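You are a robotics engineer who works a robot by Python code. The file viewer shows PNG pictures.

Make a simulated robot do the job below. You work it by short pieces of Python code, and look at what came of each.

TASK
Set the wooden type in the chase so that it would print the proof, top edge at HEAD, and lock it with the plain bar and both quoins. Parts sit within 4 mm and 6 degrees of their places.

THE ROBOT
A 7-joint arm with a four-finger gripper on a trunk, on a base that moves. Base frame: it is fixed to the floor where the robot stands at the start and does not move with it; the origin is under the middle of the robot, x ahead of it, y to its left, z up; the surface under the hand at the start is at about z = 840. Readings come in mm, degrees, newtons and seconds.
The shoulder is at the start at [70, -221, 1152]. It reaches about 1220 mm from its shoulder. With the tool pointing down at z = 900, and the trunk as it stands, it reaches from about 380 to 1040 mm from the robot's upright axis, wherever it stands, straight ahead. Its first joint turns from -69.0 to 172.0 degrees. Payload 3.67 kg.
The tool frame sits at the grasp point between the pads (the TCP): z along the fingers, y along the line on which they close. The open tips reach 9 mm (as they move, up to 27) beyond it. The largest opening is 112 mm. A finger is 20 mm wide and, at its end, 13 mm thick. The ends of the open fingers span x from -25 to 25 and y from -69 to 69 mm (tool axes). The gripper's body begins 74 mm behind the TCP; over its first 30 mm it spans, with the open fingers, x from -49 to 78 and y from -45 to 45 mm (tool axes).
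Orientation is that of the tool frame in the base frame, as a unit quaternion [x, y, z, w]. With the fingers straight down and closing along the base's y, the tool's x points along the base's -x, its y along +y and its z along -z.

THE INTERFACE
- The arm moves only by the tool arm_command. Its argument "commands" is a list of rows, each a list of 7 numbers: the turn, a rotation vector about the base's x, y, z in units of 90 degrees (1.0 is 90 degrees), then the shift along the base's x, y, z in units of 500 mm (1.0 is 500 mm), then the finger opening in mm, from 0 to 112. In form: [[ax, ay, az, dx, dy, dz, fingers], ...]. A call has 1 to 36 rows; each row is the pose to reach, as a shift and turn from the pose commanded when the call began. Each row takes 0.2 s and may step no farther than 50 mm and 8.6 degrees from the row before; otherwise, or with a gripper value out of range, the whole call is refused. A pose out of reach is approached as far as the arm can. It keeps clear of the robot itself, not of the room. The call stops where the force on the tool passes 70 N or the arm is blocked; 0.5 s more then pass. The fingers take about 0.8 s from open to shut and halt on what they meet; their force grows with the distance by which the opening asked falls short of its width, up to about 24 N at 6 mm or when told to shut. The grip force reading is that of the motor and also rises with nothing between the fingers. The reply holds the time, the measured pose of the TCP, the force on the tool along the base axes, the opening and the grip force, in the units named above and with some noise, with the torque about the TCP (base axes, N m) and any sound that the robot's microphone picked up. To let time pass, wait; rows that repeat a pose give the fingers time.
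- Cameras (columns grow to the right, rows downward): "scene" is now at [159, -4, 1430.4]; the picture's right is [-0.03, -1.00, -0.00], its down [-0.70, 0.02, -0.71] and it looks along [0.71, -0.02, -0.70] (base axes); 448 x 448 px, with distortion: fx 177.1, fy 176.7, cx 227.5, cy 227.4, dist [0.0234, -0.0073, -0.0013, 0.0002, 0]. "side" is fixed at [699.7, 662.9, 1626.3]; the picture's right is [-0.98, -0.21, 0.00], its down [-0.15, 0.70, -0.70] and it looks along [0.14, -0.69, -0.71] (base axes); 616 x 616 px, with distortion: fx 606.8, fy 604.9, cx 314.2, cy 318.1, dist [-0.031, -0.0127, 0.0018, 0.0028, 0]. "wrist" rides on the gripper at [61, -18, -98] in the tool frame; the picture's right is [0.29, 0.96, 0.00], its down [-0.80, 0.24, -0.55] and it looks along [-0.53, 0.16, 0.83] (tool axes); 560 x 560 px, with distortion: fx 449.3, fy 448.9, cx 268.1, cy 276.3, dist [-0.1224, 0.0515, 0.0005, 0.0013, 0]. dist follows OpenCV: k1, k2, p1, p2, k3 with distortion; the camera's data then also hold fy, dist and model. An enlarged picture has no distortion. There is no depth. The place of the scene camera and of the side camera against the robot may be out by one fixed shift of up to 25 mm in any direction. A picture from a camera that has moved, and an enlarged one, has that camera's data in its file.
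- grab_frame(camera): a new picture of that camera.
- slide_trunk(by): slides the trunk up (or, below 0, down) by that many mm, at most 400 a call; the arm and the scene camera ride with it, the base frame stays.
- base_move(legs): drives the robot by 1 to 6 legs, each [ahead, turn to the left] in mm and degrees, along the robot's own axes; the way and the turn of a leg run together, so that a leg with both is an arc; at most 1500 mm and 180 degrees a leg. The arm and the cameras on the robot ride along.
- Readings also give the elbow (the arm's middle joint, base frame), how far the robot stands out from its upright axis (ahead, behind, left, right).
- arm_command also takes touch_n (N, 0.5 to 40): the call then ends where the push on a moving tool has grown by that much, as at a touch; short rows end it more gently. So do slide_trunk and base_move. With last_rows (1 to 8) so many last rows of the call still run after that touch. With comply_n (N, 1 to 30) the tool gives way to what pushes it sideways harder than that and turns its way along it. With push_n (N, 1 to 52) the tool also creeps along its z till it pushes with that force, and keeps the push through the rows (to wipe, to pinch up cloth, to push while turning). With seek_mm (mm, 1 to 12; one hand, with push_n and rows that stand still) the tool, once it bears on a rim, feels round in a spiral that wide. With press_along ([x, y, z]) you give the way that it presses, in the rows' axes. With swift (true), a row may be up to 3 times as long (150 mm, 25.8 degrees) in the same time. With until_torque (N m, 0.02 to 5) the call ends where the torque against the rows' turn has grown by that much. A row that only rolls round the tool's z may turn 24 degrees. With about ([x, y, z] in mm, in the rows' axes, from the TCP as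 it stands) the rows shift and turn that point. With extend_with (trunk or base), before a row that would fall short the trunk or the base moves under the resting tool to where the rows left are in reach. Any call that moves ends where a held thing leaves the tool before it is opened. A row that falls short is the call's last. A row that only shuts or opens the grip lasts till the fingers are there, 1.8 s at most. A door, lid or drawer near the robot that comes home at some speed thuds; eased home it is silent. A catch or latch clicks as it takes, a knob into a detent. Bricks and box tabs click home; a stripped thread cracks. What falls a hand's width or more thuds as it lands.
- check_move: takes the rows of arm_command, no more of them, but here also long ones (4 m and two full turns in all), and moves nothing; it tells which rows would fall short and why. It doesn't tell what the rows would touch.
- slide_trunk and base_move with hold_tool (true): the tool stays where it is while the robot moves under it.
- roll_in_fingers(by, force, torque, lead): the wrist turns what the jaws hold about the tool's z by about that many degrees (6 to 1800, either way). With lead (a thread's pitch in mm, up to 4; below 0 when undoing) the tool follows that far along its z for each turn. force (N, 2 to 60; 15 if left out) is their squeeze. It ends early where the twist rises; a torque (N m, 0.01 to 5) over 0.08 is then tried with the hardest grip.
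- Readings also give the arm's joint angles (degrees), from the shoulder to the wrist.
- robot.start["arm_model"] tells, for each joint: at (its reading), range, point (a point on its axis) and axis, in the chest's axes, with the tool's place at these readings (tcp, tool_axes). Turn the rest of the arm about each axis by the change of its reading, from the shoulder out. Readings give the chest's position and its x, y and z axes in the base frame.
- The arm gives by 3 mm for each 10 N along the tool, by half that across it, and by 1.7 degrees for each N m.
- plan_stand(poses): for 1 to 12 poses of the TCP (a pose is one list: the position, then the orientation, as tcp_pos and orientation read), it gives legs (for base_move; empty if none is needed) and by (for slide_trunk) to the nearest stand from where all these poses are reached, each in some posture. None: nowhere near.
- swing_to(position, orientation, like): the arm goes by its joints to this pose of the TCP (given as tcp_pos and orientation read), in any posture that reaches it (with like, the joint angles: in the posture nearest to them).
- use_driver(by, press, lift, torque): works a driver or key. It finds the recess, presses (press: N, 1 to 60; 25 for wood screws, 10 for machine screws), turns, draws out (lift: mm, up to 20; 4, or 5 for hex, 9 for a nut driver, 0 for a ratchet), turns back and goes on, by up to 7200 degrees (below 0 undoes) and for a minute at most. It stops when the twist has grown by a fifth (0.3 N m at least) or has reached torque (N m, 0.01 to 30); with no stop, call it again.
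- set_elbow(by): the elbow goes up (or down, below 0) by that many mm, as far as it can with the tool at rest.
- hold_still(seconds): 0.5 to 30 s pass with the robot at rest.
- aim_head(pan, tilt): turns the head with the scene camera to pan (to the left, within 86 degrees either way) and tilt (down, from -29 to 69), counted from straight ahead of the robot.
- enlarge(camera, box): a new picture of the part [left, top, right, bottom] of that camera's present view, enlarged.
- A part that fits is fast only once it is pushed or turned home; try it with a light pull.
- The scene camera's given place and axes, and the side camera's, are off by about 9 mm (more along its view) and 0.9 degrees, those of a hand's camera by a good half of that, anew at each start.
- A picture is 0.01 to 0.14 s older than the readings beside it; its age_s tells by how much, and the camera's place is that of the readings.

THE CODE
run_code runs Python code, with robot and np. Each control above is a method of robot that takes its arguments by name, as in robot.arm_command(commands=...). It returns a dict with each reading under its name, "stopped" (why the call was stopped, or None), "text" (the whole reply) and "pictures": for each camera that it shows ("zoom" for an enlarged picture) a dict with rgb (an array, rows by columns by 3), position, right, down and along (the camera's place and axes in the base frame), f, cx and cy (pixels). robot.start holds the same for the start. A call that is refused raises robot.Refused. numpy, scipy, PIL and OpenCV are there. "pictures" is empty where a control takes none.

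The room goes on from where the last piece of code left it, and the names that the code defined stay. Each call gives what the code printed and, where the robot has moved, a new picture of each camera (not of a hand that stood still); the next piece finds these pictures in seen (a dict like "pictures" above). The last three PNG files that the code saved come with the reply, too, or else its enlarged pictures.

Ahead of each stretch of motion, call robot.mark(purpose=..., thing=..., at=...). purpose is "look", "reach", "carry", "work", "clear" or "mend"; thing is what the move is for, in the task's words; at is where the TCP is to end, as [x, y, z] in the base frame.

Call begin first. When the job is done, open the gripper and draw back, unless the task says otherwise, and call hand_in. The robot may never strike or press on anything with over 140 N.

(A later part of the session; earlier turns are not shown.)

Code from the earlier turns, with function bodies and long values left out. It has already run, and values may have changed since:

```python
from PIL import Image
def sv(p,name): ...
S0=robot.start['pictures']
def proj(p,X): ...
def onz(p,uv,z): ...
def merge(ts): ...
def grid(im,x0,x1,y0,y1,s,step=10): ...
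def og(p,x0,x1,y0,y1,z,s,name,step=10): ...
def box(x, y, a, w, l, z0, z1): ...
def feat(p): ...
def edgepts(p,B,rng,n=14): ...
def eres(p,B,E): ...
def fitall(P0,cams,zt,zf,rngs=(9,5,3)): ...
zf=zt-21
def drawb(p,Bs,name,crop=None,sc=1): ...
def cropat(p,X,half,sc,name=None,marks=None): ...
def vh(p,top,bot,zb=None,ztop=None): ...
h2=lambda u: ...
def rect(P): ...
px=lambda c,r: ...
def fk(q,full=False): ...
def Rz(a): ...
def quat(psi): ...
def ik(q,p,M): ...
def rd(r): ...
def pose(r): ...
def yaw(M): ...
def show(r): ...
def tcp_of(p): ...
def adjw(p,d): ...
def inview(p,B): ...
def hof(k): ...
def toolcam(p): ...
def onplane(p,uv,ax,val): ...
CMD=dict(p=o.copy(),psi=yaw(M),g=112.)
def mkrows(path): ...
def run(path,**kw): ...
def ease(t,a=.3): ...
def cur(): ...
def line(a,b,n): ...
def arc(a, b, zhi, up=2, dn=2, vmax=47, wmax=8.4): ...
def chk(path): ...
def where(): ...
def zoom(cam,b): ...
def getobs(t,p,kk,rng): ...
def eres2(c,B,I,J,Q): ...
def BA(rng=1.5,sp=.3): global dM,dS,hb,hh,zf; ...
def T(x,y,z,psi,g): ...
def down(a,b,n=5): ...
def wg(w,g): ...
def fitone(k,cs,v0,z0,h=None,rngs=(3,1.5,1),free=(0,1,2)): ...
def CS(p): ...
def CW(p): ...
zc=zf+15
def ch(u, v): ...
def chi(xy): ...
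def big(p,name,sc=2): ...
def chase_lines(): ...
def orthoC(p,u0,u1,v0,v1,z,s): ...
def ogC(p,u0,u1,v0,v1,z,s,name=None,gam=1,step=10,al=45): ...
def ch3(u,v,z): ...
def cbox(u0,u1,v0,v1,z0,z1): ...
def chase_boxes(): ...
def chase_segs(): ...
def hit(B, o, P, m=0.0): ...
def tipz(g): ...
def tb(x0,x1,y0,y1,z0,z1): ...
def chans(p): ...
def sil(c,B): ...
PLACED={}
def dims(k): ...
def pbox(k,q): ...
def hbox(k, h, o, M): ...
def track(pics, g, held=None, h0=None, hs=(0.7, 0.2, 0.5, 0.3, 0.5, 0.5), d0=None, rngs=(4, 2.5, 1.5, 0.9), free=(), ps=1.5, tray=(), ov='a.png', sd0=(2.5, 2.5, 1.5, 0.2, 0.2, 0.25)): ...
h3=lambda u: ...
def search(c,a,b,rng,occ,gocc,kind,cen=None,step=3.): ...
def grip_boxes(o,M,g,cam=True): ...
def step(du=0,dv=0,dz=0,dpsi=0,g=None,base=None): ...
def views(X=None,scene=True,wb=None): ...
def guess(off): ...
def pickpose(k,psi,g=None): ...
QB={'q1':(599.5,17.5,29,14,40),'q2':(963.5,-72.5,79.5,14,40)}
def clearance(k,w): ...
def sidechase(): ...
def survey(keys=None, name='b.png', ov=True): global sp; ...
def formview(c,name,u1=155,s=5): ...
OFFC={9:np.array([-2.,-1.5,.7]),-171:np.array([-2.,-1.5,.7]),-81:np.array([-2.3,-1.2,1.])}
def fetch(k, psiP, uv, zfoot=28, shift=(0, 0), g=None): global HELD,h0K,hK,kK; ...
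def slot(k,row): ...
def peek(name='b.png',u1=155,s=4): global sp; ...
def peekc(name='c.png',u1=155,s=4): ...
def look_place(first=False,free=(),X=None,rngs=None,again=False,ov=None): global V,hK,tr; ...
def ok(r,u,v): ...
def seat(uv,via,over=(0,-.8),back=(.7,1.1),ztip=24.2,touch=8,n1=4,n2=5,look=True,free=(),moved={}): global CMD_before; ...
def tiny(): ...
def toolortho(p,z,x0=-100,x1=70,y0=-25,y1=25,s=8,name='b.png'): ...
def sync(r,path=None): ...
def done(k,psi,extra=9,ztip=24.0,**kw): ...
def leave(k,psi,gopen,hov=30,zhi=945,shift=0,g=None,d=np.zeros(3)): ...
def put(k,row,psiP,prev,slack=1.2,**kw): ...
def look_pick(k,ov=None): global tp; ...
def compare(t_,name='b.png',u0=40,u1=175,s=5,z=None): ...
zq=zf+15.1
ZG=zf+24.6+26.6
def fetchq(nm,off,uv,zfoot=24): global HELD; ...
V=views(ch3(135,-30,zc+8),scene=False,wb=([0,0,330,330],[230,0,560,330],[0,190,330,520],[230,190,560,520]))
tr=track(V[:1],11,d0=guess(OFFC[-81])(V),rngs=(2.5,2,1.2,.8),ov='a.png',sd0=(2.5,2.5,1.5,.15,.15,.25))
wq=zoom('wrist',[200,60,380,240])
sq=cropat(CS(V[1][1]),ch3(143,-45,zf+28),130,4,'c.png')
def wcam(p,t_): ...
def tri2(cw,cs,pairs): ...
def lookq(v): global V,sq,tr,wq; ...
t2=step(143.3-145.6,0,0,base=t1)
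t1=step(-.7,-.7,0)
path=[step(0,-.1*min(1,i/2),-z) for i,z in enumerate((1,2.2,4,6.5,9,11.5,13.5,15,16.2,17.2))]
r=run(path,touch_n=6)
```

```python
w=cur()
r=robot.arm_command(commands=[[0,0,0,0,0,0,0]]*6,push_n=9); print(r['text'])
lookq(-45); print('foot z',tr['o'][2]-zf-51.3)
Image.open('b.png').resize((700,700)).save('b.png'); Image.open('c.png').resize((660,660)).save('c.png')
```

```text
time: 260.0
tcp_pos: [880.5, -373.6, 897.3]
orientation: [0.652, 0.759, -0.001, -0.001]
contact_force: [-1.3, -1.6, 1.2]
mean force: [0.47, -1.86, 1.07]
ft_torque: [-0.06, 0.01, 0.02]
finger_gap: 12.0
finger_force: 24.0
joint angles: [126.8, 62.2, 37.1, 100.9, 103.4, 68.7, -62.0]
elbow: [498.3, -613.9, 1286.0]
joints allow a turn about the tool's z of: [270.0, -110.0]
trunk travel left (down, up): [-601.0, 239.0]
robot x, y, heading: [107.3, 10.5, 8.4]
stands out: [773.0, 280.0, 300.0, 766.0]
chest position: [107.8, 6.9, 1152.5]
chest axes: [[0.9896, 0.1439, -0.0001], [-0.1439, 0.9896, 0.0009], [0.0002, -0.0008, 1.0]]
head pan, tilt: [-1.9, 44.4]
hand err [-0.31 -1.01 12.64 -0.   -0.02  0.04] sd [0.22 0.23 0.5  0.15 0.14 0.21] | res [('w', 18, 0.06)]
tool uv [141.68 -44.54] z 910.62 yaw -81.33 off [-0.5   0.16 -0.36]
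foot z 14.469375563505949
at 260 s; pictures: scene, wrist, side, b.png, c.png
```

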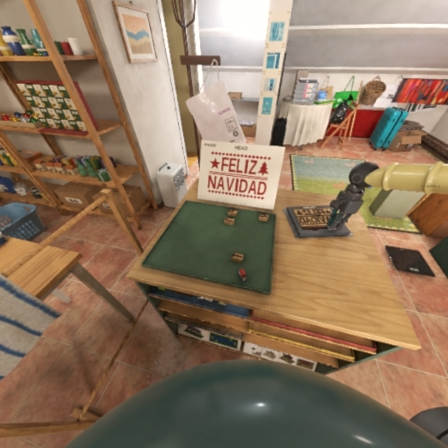

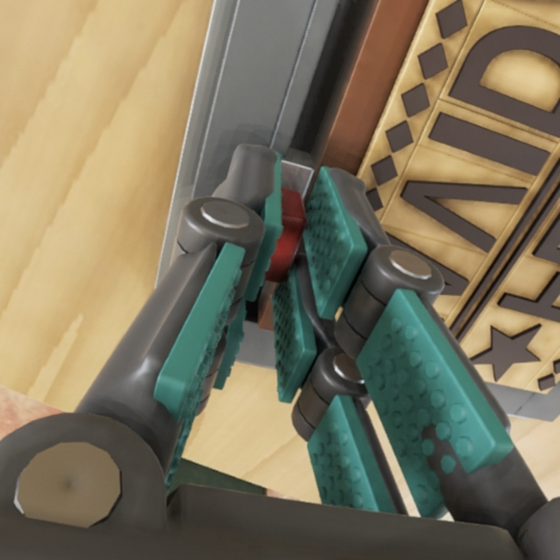

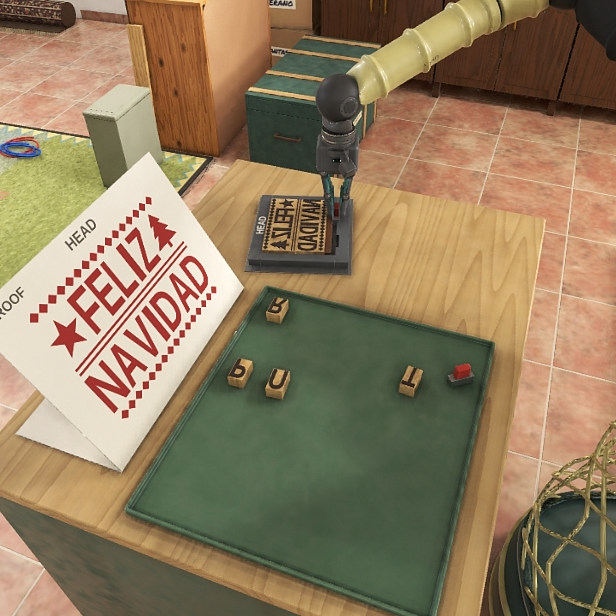

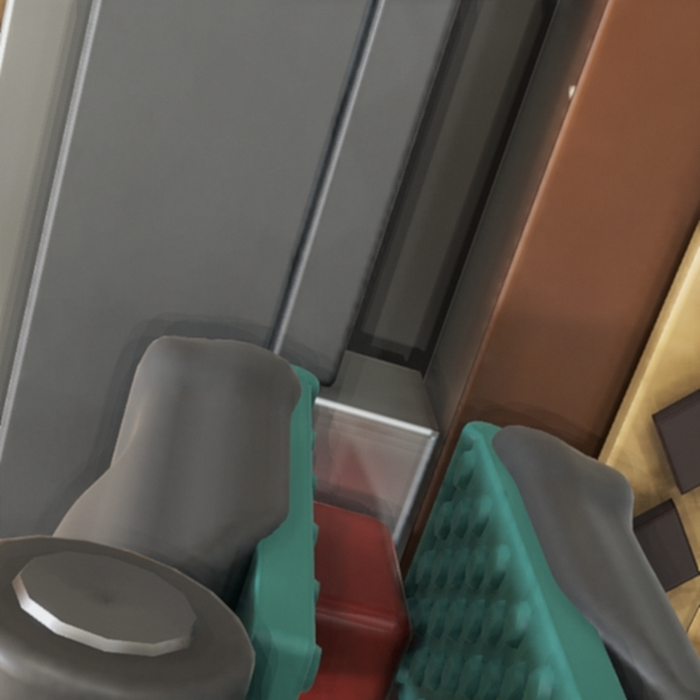

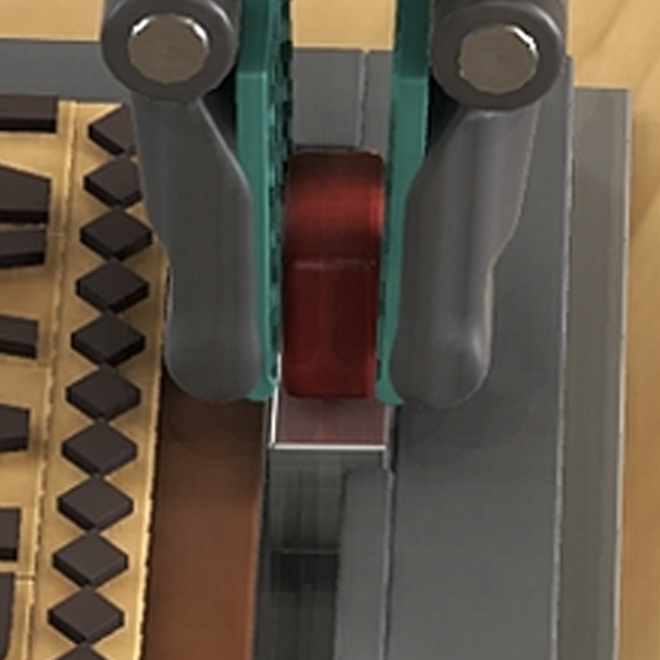

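```python
def resync(dz=0):
    p=robot.grab_frame(camera='wrist')['pictures']['wrist']; o,M=tcp_of(p); CMD['p'][2]=o[2]+dz; print('z now',o[2])
def shots(v):
    global wq,sq
    wq=zoom('wrist',[200,60,380,240]); sv(wq,'b.png'); c=proj(CS(S0['side']),ch3(135,v*.66,zc+8))[0]
    sq=cropat(CS(zoom('side',[c[0]-52,c[1]-52,c[0]+52,c[1]+52])),ch3(143,v,zf+20),110,3,'c.png')
r=robot.arm_command(commands=[[0,0,0,0,0,0,0]]*7,push_n=25); print(r['text']); resync(); shots(-45)
```

```text
time: 261.5
tcp_pos: [880.1, -373.7, 896.7]
orientation: [0.651, 0.759, -0.001, 0.001]
contact_force: [-7.6, -9.1, 24.3]
mean force: [-4.94, -6.94, 19.51]
ft_torque: [-0.17, 0.23, 0.04]
finger_gap: 12.0
finger_force: 23.5
joint angles: [126.5, 62.0, 37.1, 100.7, 103.3, 68.5, -62.1]
elbow: [496.3, -611.8, 1288.4]
joints allow a turn about the tool's z of: [270.0, -110.0]
trunk travel left (down, up): [-601.0, 239.0]
robot x, y, heading: [107.3, 10.5, 8.4]
stands out: [772.0, 280.0, 300.0, 764.0]
chest position: [106.0, 6.9, 1152.8]
chest axes: [[0.9896, 0.1438, 0.0019], [-0.1438, 0.9896, 0.0], [-0.0018, -0.0003, 1.0]]
head pan, tilt: [-1.9, 44.4]
heard: snap
z now 896.9891014032174
at 262 s; pictures: scene, wrist, side, b.png, c.png
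```

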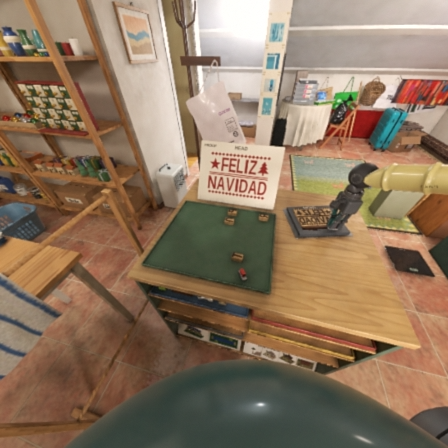

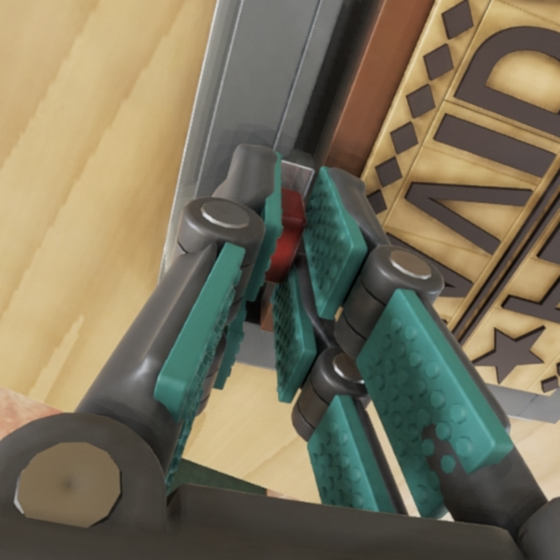

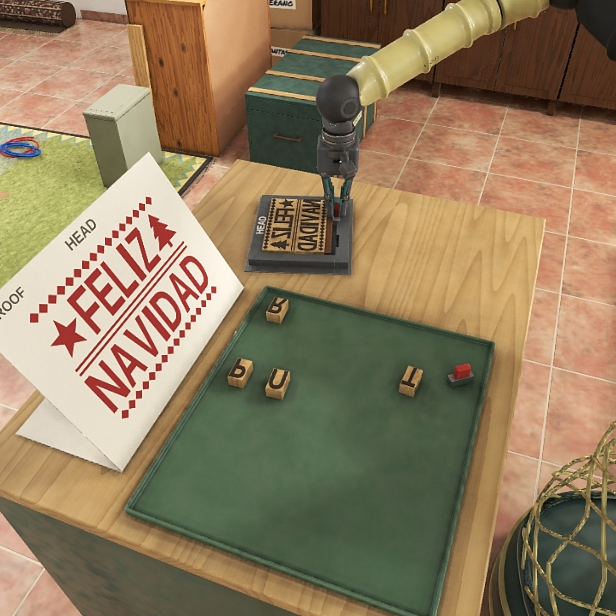

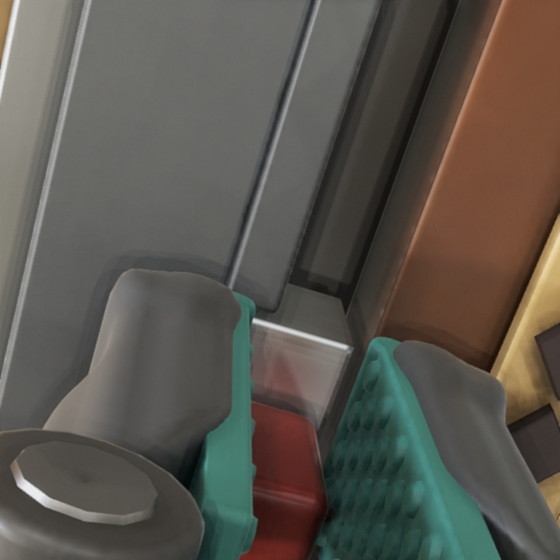

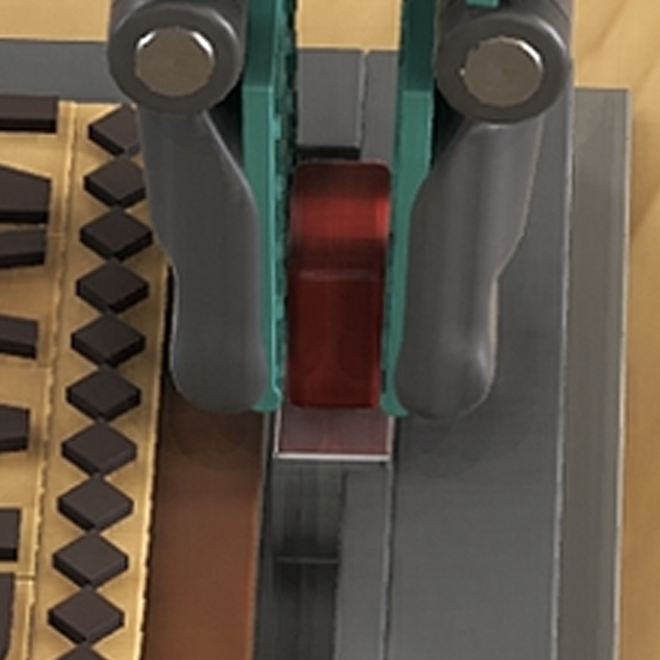

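```python
r=robot.arm_command(commands=[[0,0,0,0,0,z/500,0] for z in (3,6.5,9,9,9)]); print(r['text']); resync(); shots(-45)
```

```text
time: 262.6
tcp_pos: [880.1, -373.8, 896.7]
orientation: [0.651, 0.759, -0.001, 0.0]
contact_force: [-4.6, -2.4, 3.6]
mean force: [-4.52, -2.84, 3.52]
ft_torque: [-0.11, 0.04, 0.05]
finger_gap: 12.0
finger_force: 24.1
joint angles: [126.8, 62.2, 37.0, 100.9, 103.3, 68.7, -62.0]
elbow: [497.0, -616.8, 1284.9]
joints allow a turn about the tool's z of: [270.0, -110.0]
trunk travel left (down, up): [-601.0, 239.0]
robot x, y, heading: [107.3, 10.5, 8.4]
stands out: [772.0, 280.0, 300.0, 766.0]
chest position: [106.8, 6.6, 1152.8]
chest axes: [[0.9895, 0.1443, 0.0003], [-0.1443, 0.9895, 0.0007], [-0.0002, -0.0007, 1.0]]
head pan, tilt: [-1.9, 44.4]
z now 896.9785446022511
at 263 s; pictures: scene, wrist, side, b.png, c.png
```

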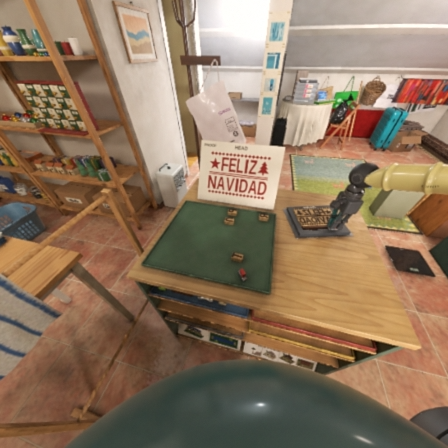

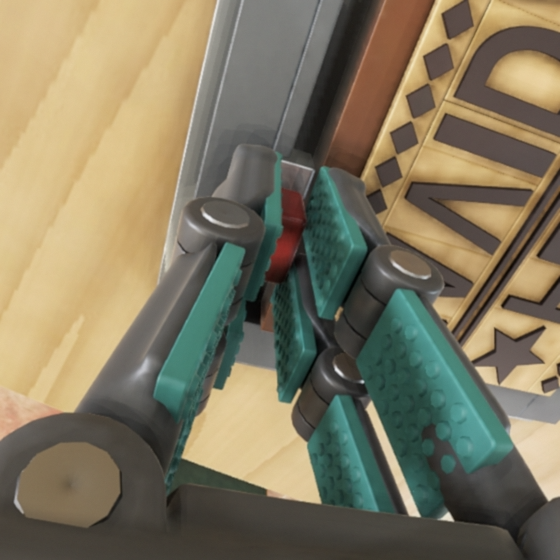

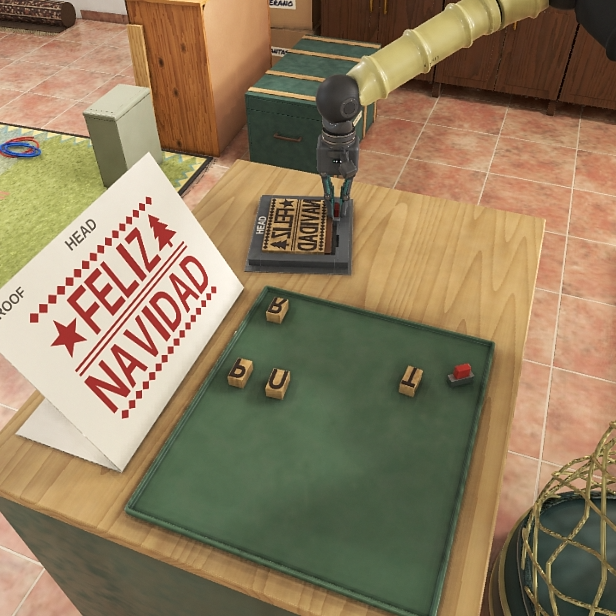

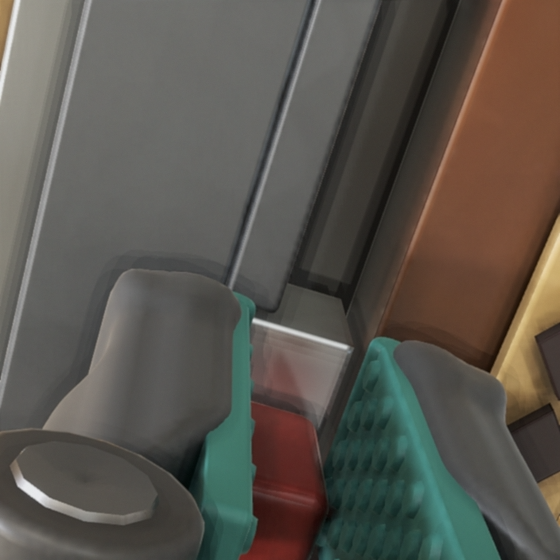

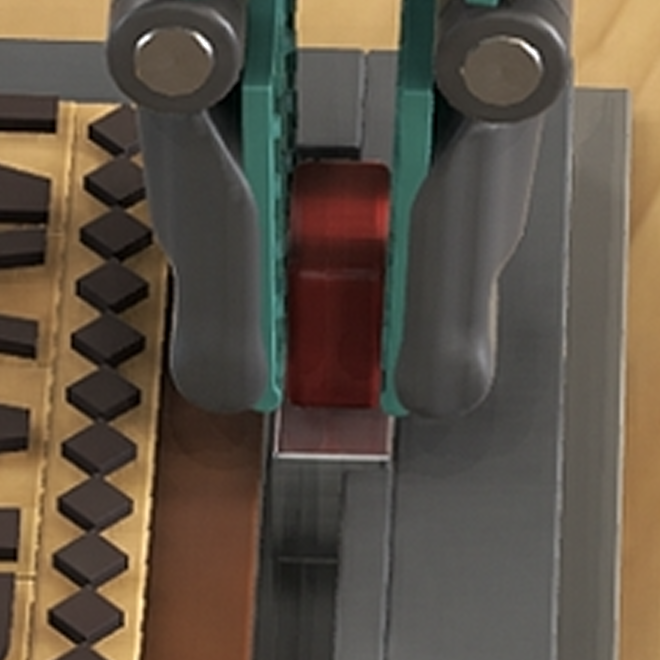

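```python
r=robot.arm_command(commands=[[0,0,0,-.6/500,-.2/500,z/500,0] for z in (2,3.7,3.7,3.7)]); print(r['text']); resync(); shots(-45)
Image.open('b.png').resize((300,300)).save('b.png')
```

```text
time: 263.5
tcp_pos: [880.1, -373.9, 896.7]
orientation: [0.651, 0.759, -0.001, 0.0]
contact_force: [-4.1, 0.6, -2.0]
mean force: [-3.5, -1.11, -2.48]
ft_torque: [-0.08, 0.0, 0.06]
finger_gap: 12.0
finger_force: 24.0
joint angles: [126.9, 62.2, 37.0, 101.0, 103.3, 68.7, -62.0]
elbow: [497.0, -616.8, 1284.9]
joints allow a turn about the tool's z of: [270.0, -110.0]
trunk travel left (down, up): [-601.0, 239.0]
robot x, y, heading: [107.3, 10.5, 8.4]
stands out: [772.0, 280.0, 300.0, 766.0]
chest position: [107.3, 6.4, 1152.8]
chest axes: [[0.9896, 0.144, -0.0002], [-0.144, 0.9896, 0.0009], [0.0003, -0.0009, 1.0]]
head pan, tilt: [-1.9, 44.4]
z now 896.4916662168629
at 264 s; pictures: scene, wrist, side, c.png, b.png
```

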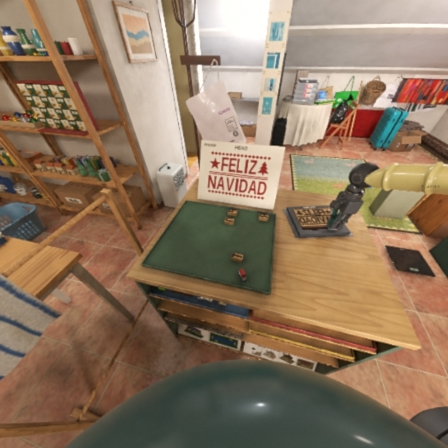

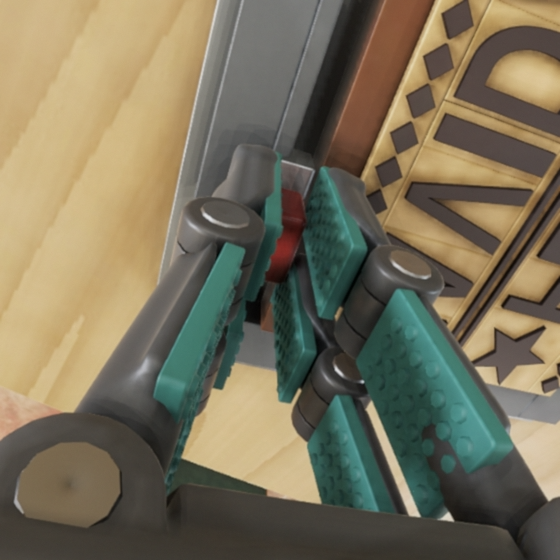

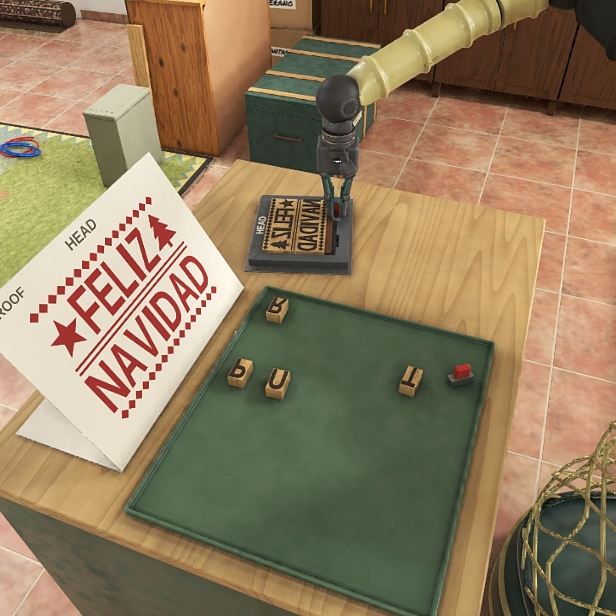

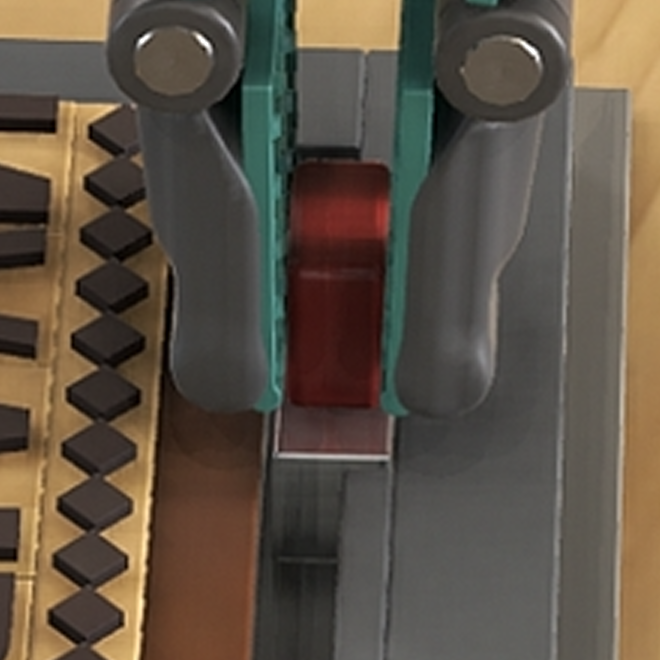

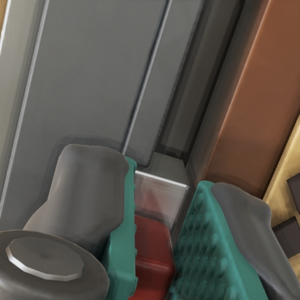

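```python
CMD['p']=np.array([878.6,-376.2,898.5])
x,y,a=QB['q1'][:3]
r=leave([x,y,ZG,a-180,24],a-180,22,hov=26,zhi=955)
peek('a.png',u1=175,s=5)
wq=merge([zoom('wrist',b) for b in ([120,60,400,340],)]); big(wq,'b.png',2); print(tcp_of(wq)[0]-CMD['p'])
```

```text
every row is in reach 16
t 264.9 pos [ 879.4 -374.   896.5] yaw -81.24 lean [-0.09  0.07] F [0.3, -0.9, -0.5] T [0.03, 0.0, -0.03] gap 21.6 ff 0.0 q [126.9, 62.3, 37.0, 101.1, 103.2, 68.6, -61.9] STOP: None
t 268.6 pos [600.9  20.6 922. ] yaw -151.51 lean [0. 0.] F [0.3, 0.6, 0.1] T [-0.01, 0.0, 0.01] gap 24.0 ff 0.1 q [130.6, 26.9, 45.7, 135.3, 103.6, 50.3, 68.9] STOP: None
[-0.35  1.61  0.06]
at 269 s; pictures: scene, wrist, side, a.png, b.png
```

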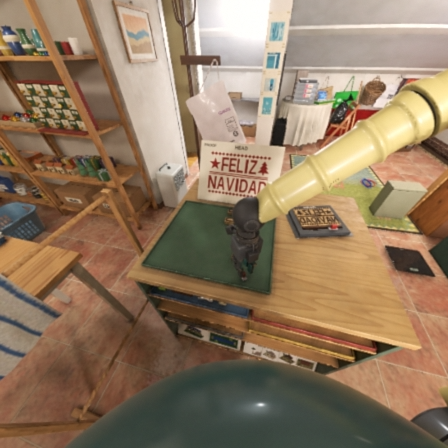

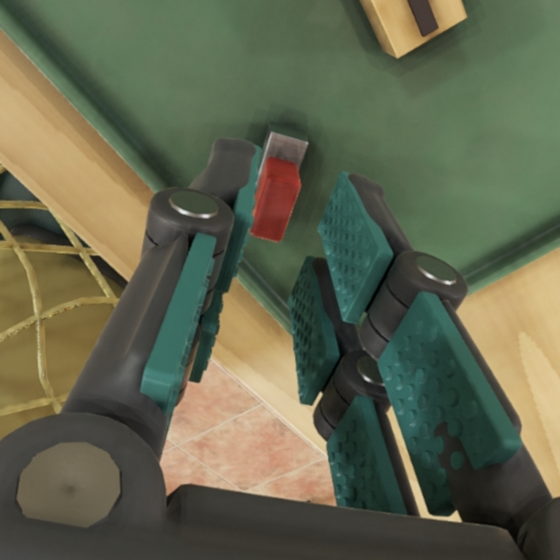

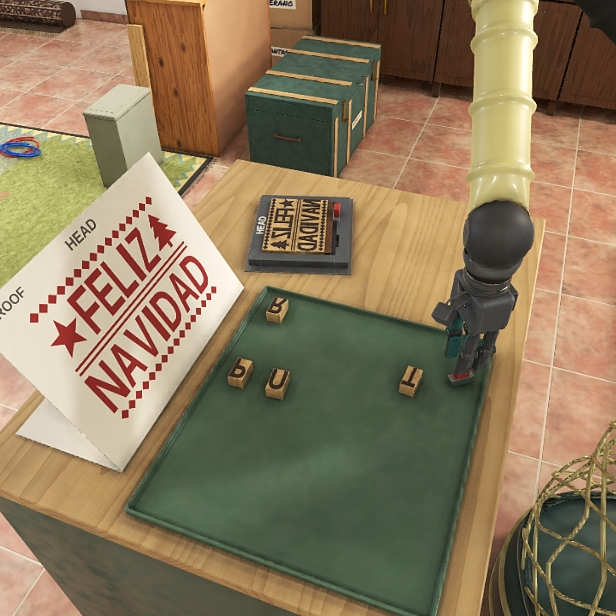

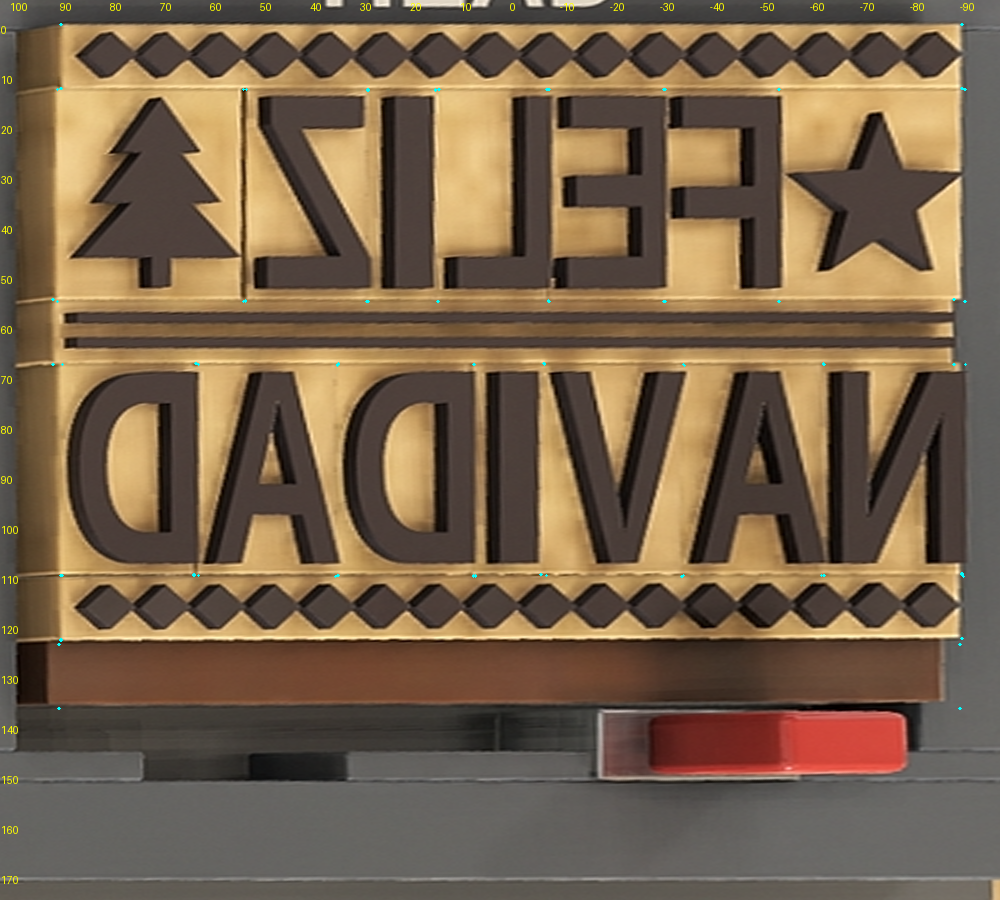

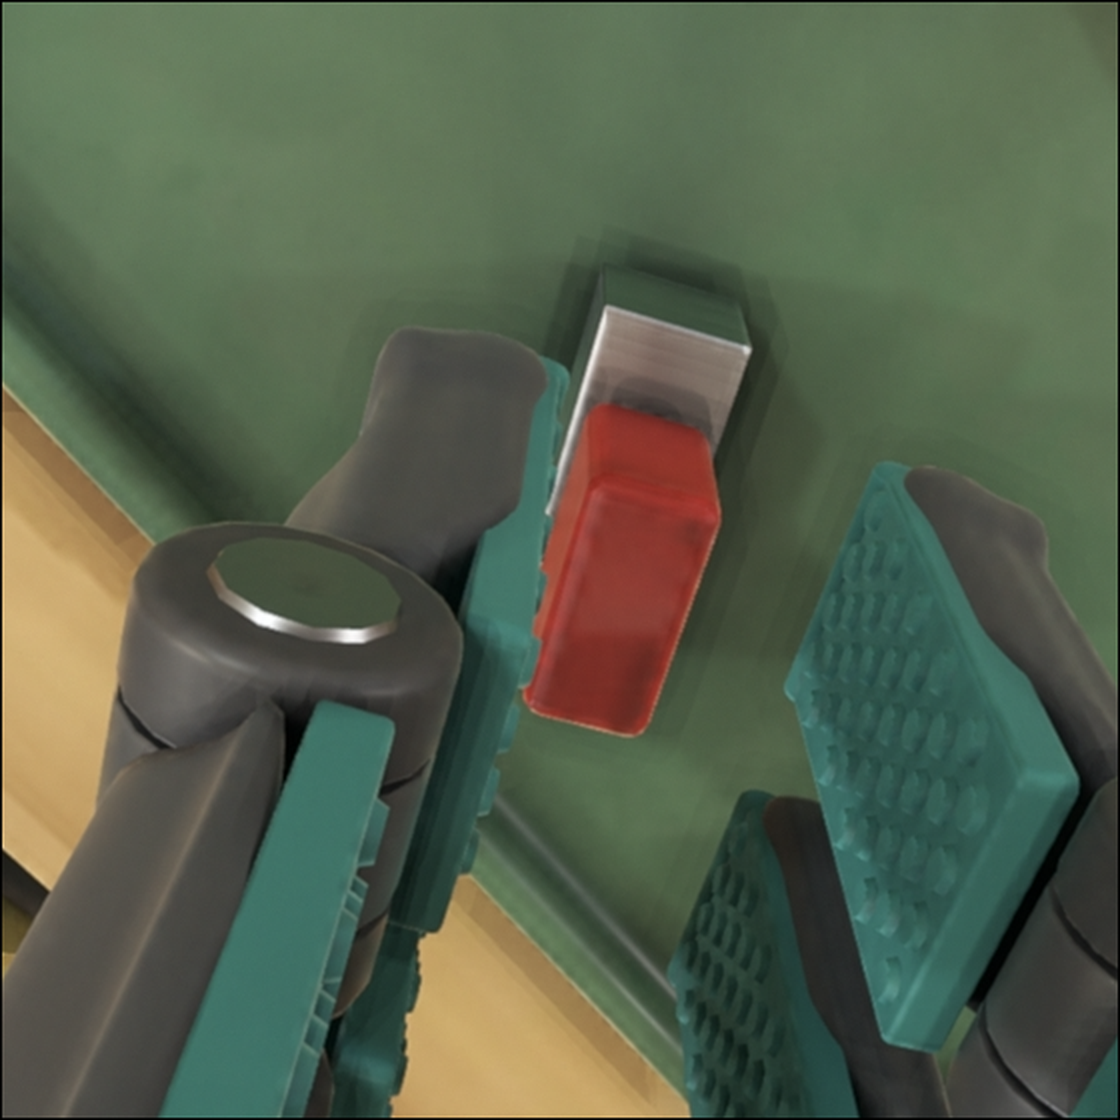

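```python
PLACED['bar']=np.array([129.3,0.,0.])
c=CW(wq); P=onz(c,h2([(606,305),(751,349)]),zq); x,y,a=QB['q1'][:3]; Bq=box(x,y,a,14,40.1,zf,zq); print(P,Bq[:2],np.linalg.norm(P[0]-P[1]))
o,M=tcp_of(wq); e=Bq[:2].mean(0)-P.mean(0); tp=dict(M=M,off=o+e-CMD['p']); print(tp['off'])
OFFC[-81]=np.array([-.6,-1.,-.3])
r=fetchq('q1',tp['off'],(144.5,44.5),zfoot=22)
tr=dict(off=OFFC[-81]); lookq(45)
```

```text
[[613.66  35.54 859.95]
 [620.36  23.13 859.95]] [[613.22  33.12 859.95]
 [619.93  20.83 859.95]] 14.102297804789295
[-0.78 -0.76  0.06]
every row is in reach 15
t 270.1 pos [601.9  20.1 895.2] yaw -151.51 lean [-0.03  0.11] F [-0.2, 0.8, 0.5] T [-0.01, 0.0, -0.01] gap 12.4 ff 24.1 q [128.4, 25.5, 44.1, 134.9, 100.1, 48.4, 71.0] STOP: None
t 273.7 pos [ 863.5 -283.8  917.7] yaw -81.24 lean [-0.09  0.07] F [-0.5, -0.3, -0.4] T [0.02, 0.01, 0.04] gap 11.9 ff 23.6 q [126.7, 57.0, 39.8, 106.2, 104.6, 68.1, -52.7] STOP: None
hand err [-0.84 -1.06 -0.01  0.07 -0.24  0.04] sd [0.16 0.11 0.28 0.09 0.09 0.11] | res [('w', 86, 0.1)]
tool uv [145.38  45.4 ] z 918.29 yaw -81.30 off [-1.6  -0.24 -0.07]
at 274 s; pictures: scene, wrist, side, b.png, c.png
```

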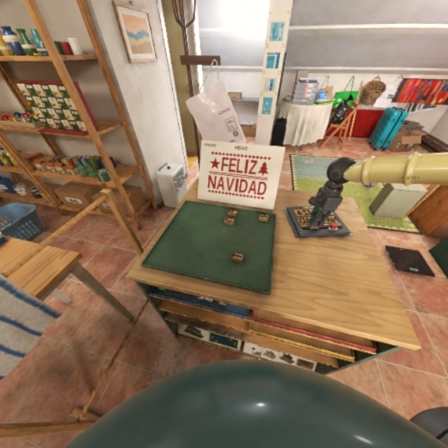

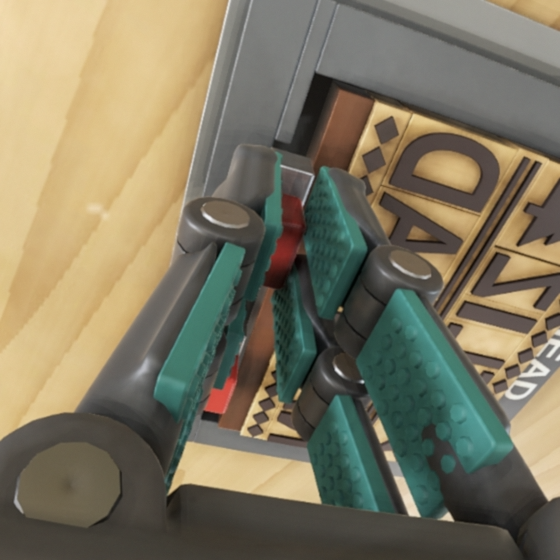

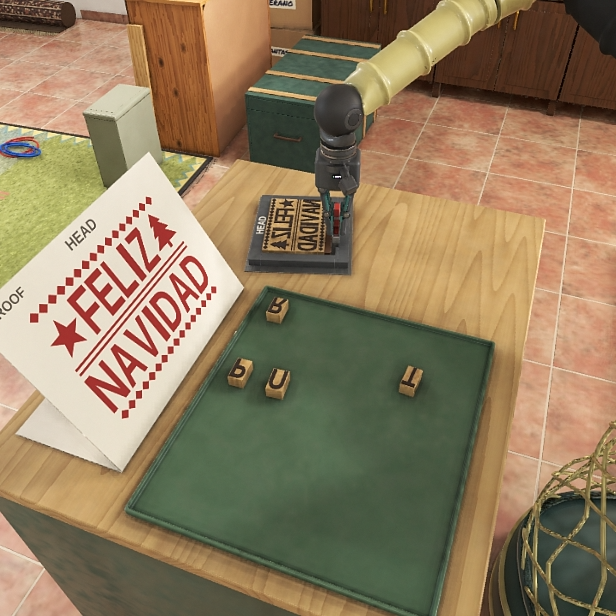

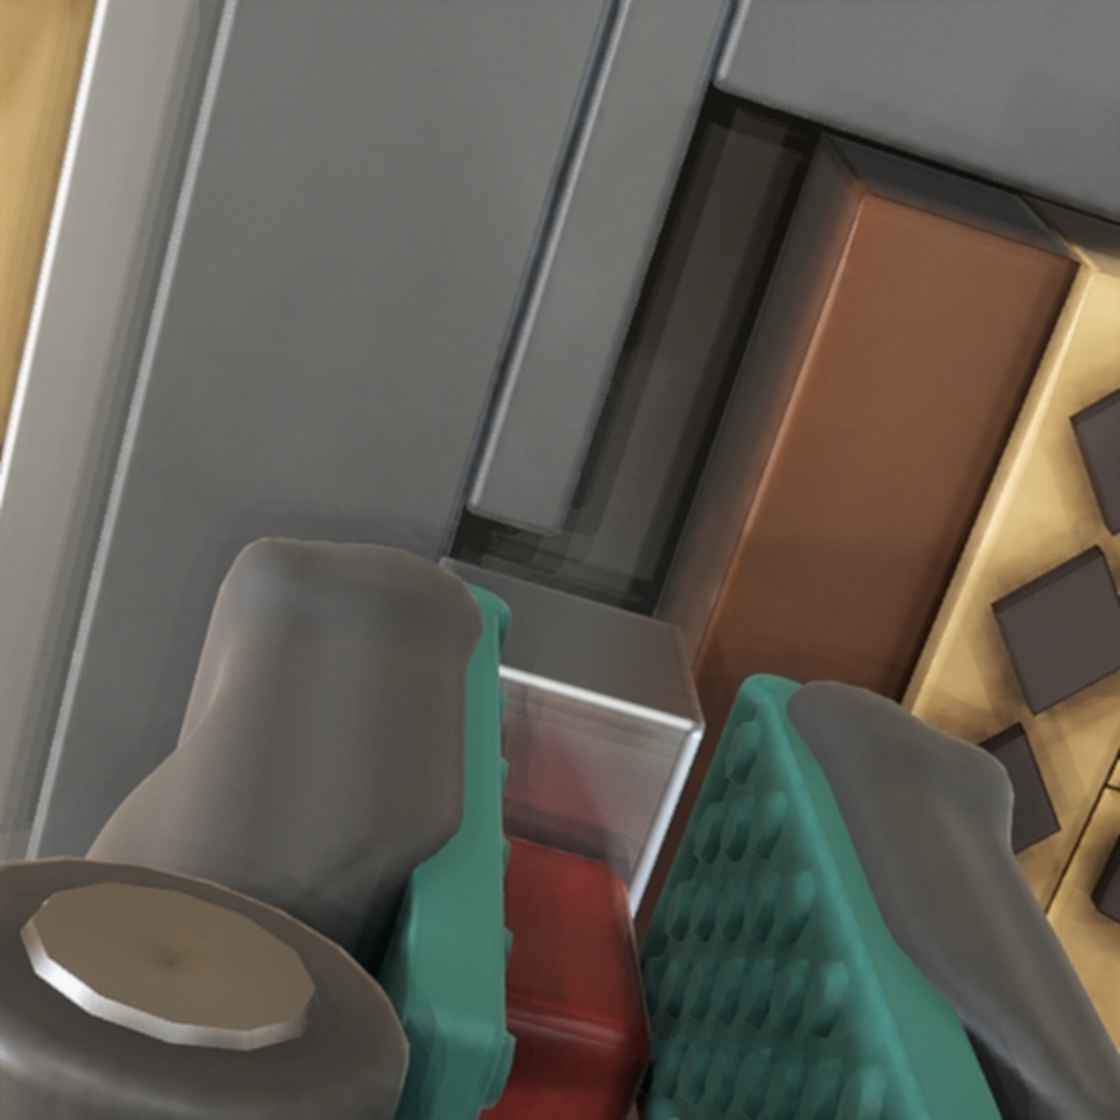

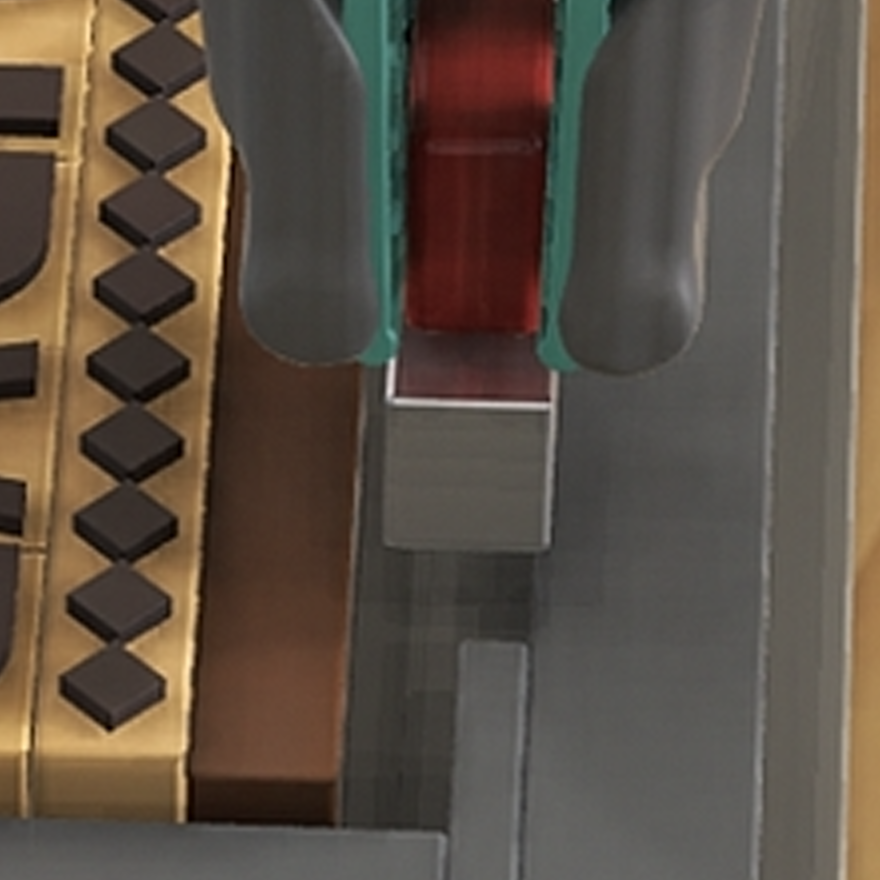

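```python
Q=tri2(wcam(wq,tr),sq,dict(q_foot=((442,557),(551,551)),q_head=((678,626),(385,548)),q_headtop=((704,724),(387,399)),lug_foot=((469,508),(529,644)),lug_head=((558,536),(459,642))))
gv=(Q['lug_foot'][1]+Q['lug_head'][1])/2-(Q['q_foot'][1]+Q['q_head'][1])/2; gu=Q['lug_foot'][0]-Q['q_foot'][0]; zq_=(Q['q_foot'][2]+Q['q_head'][2])/2; print(gv,gu,zq_)
if abs(gv)<3 and abs(gu)<4:
    t1=step(gu-.7,gv-.45,17.2-zq_,.05); CMD_before=CMD['p'].copy(); path=down(cur(),t1,4)
    r=run(path,touch_n=4); sync(r,path); lookq(45)
    Image.open('b.png').crop((300,380,800,780)).save('b.png'); Image.open('c.png').crop((200,380,700,780)).save('c.png')
```

```text
q_foot [152.58  65.29  24.49] miss 0.48 tool [19.8  -7.34 48.96]
q_head [138.61  65.23  24.2 ] miss 0.36 tool [19.77  6.62 49.28]
q_headtop [138.64  65.48  40.07] miss 0.13 tool [20.04  6.63 33.41]
lug_foot [150.92  65.58  14.7 ] miss 0.57 tool [20.07 -5.7  58.75]
lug_head [145.17  65.41  14.49] miss 0.15 tool [19.91  0.04 58.97]
0.22991765652447782 -1.6630998284459224 24.345866346007426
t 275.0 pos [ 866.3 -285.1  911.7] yaw -81.24 lean [-0.17  0.15] F [0.3, 0.3, -0.3] T [0.0, -0.05, -0.04] gap 11.9 ff 23.8 q [125.9, 56.7, 39.8, 105.7, 104.4, 67.4, -52.8] STOP: None
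hand err [-1.48  0.29  0.67 -0.06 -0.13 -0.54] sd [0.15 0.12 0.3  0.09 0.08 0.1 ] | res [('w', 81, 0.24)]
tool uv [142.77  46.37] z 911.91 yaw -81.83 off [-1.55  0.97  0.7 ]
at 275 s; pictures: scene, wrist, side, b.png, c.png
```

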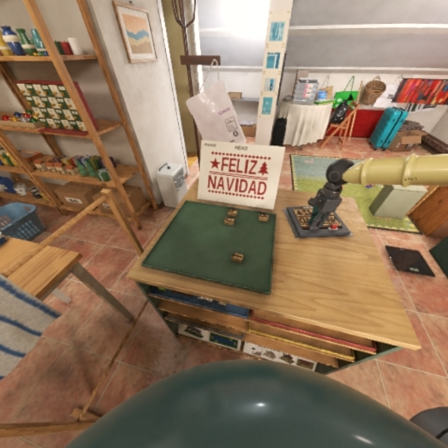

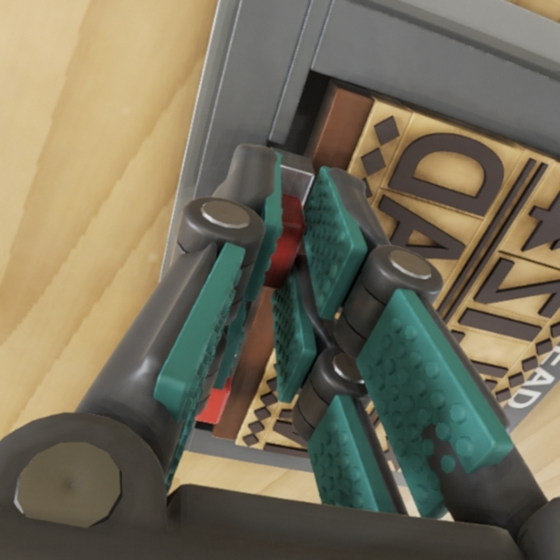

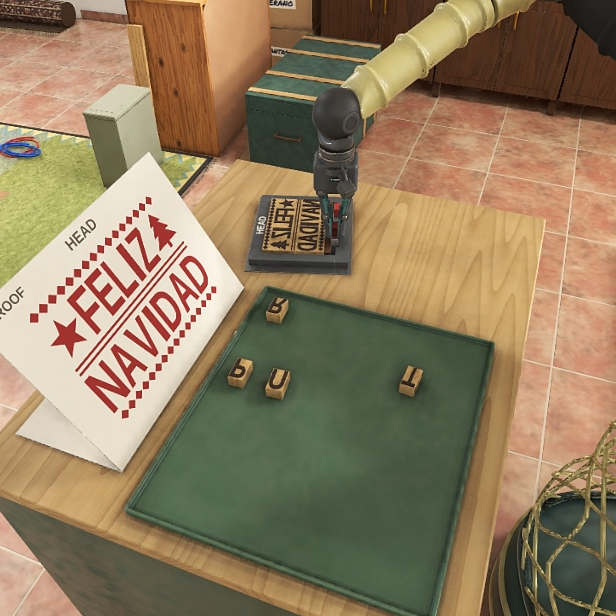

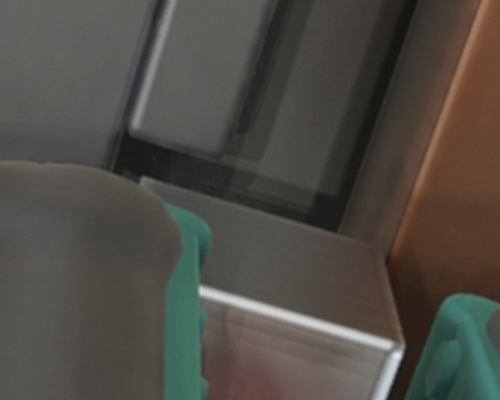

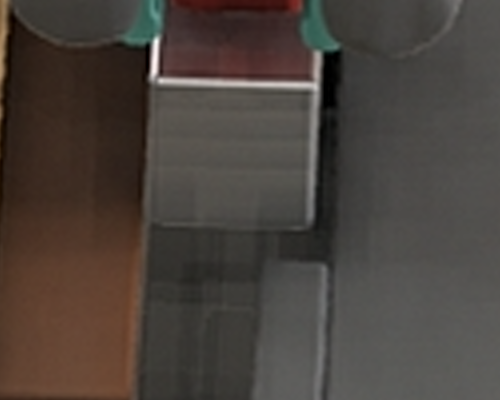

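```python
tr=track(V[:1],12,d0=guess(np.array([-1.2,-.6,0]))(V),rngs=(1.5,1,.7),ov=None,sd0=(2.5,2.5,1.5,.15,.15,.25))
Q=tri2(wcam(wq,tr),sq,dict(q_foot=((442,557),(514,608)),q_head=((678,626),(348,605)),lug_foot=((427,514),(528,644)),lug_head=((522,541),(459,642))))
gv=(Q['lug_foot'][1]+Q['lug_head'][1])/2-(Q['q_foot'][1]+Q['q_head'][1])/2; gu=Q['lug_foot'][0]-Q['q_foot'][0]; zq_=(Q['q_foot'][2]+Q['q_head'][2])/2; print(gv,gu,zq_)
Image.new('RGB',(8,8)).save('a.png')
```

```text
hand err [-0.47 -1.45  0.09 -0.01  0.05  0.4 ] sd [0.13 0.09 0.25 0.08 0.08 0.07] | res [('w', 73, 0.09)]
tool uv [142.04  44.5 ] z 911.33 yaw -80.89 off [-0.54 -0.77  0.13]
q_foot [149.63  64.2   17.41] miss 0.37 tool [19.75 -7.27 49.1 ]
q_head [135.64  64.28  17.19] miss 0.17 tool [19.75  6.72 49.26]
lug_foot [150.9   65.42  14.55] miss 0.43 tool [20.97 -8.52 51.97]
lug_head [145.19  65.52  14.58] miss 0.12 tool [21.05 -2.81 51.91]
1.2285141655156622 1.263283413751708 17.297821181822655
at 275 s; pictures: a.png
```

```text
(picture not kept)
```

```python
t1=step(.5,.85,-1.2); r=run([t1,t1]); lookq(45)
Image.open('b.png').crop((300,380,800,780)).save('b.png'); Image.open('c.png').crop((200,380,700,780)).save('c.png')
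```

```text
t 275.6 pos [ 866.1 -283.6  909.9] yaw -81.24 lean [-0.17  0.15] F [1.1, 0.6, 0.3] T [0.02, -0.05, -0.01] gap 11.9 ff 23.9 q [125.8, 56.7, 39.7, 105.8, 104.3, 67.3, -52.7] STOP: None
hand err [-0.01 -1.54  0.33 -0.02 -0.01  0.42] sd [0.13 0.1  0.25 0.08 0.08 0.08] | res [('w', 76, 0.11)]
tool uv [142.6   45.18] z 909.97 yaw -80.96 off [-0.57 -0.95 -0.04]
at 276 s; pictures: scene, wrist, side, b.png, c.png
```

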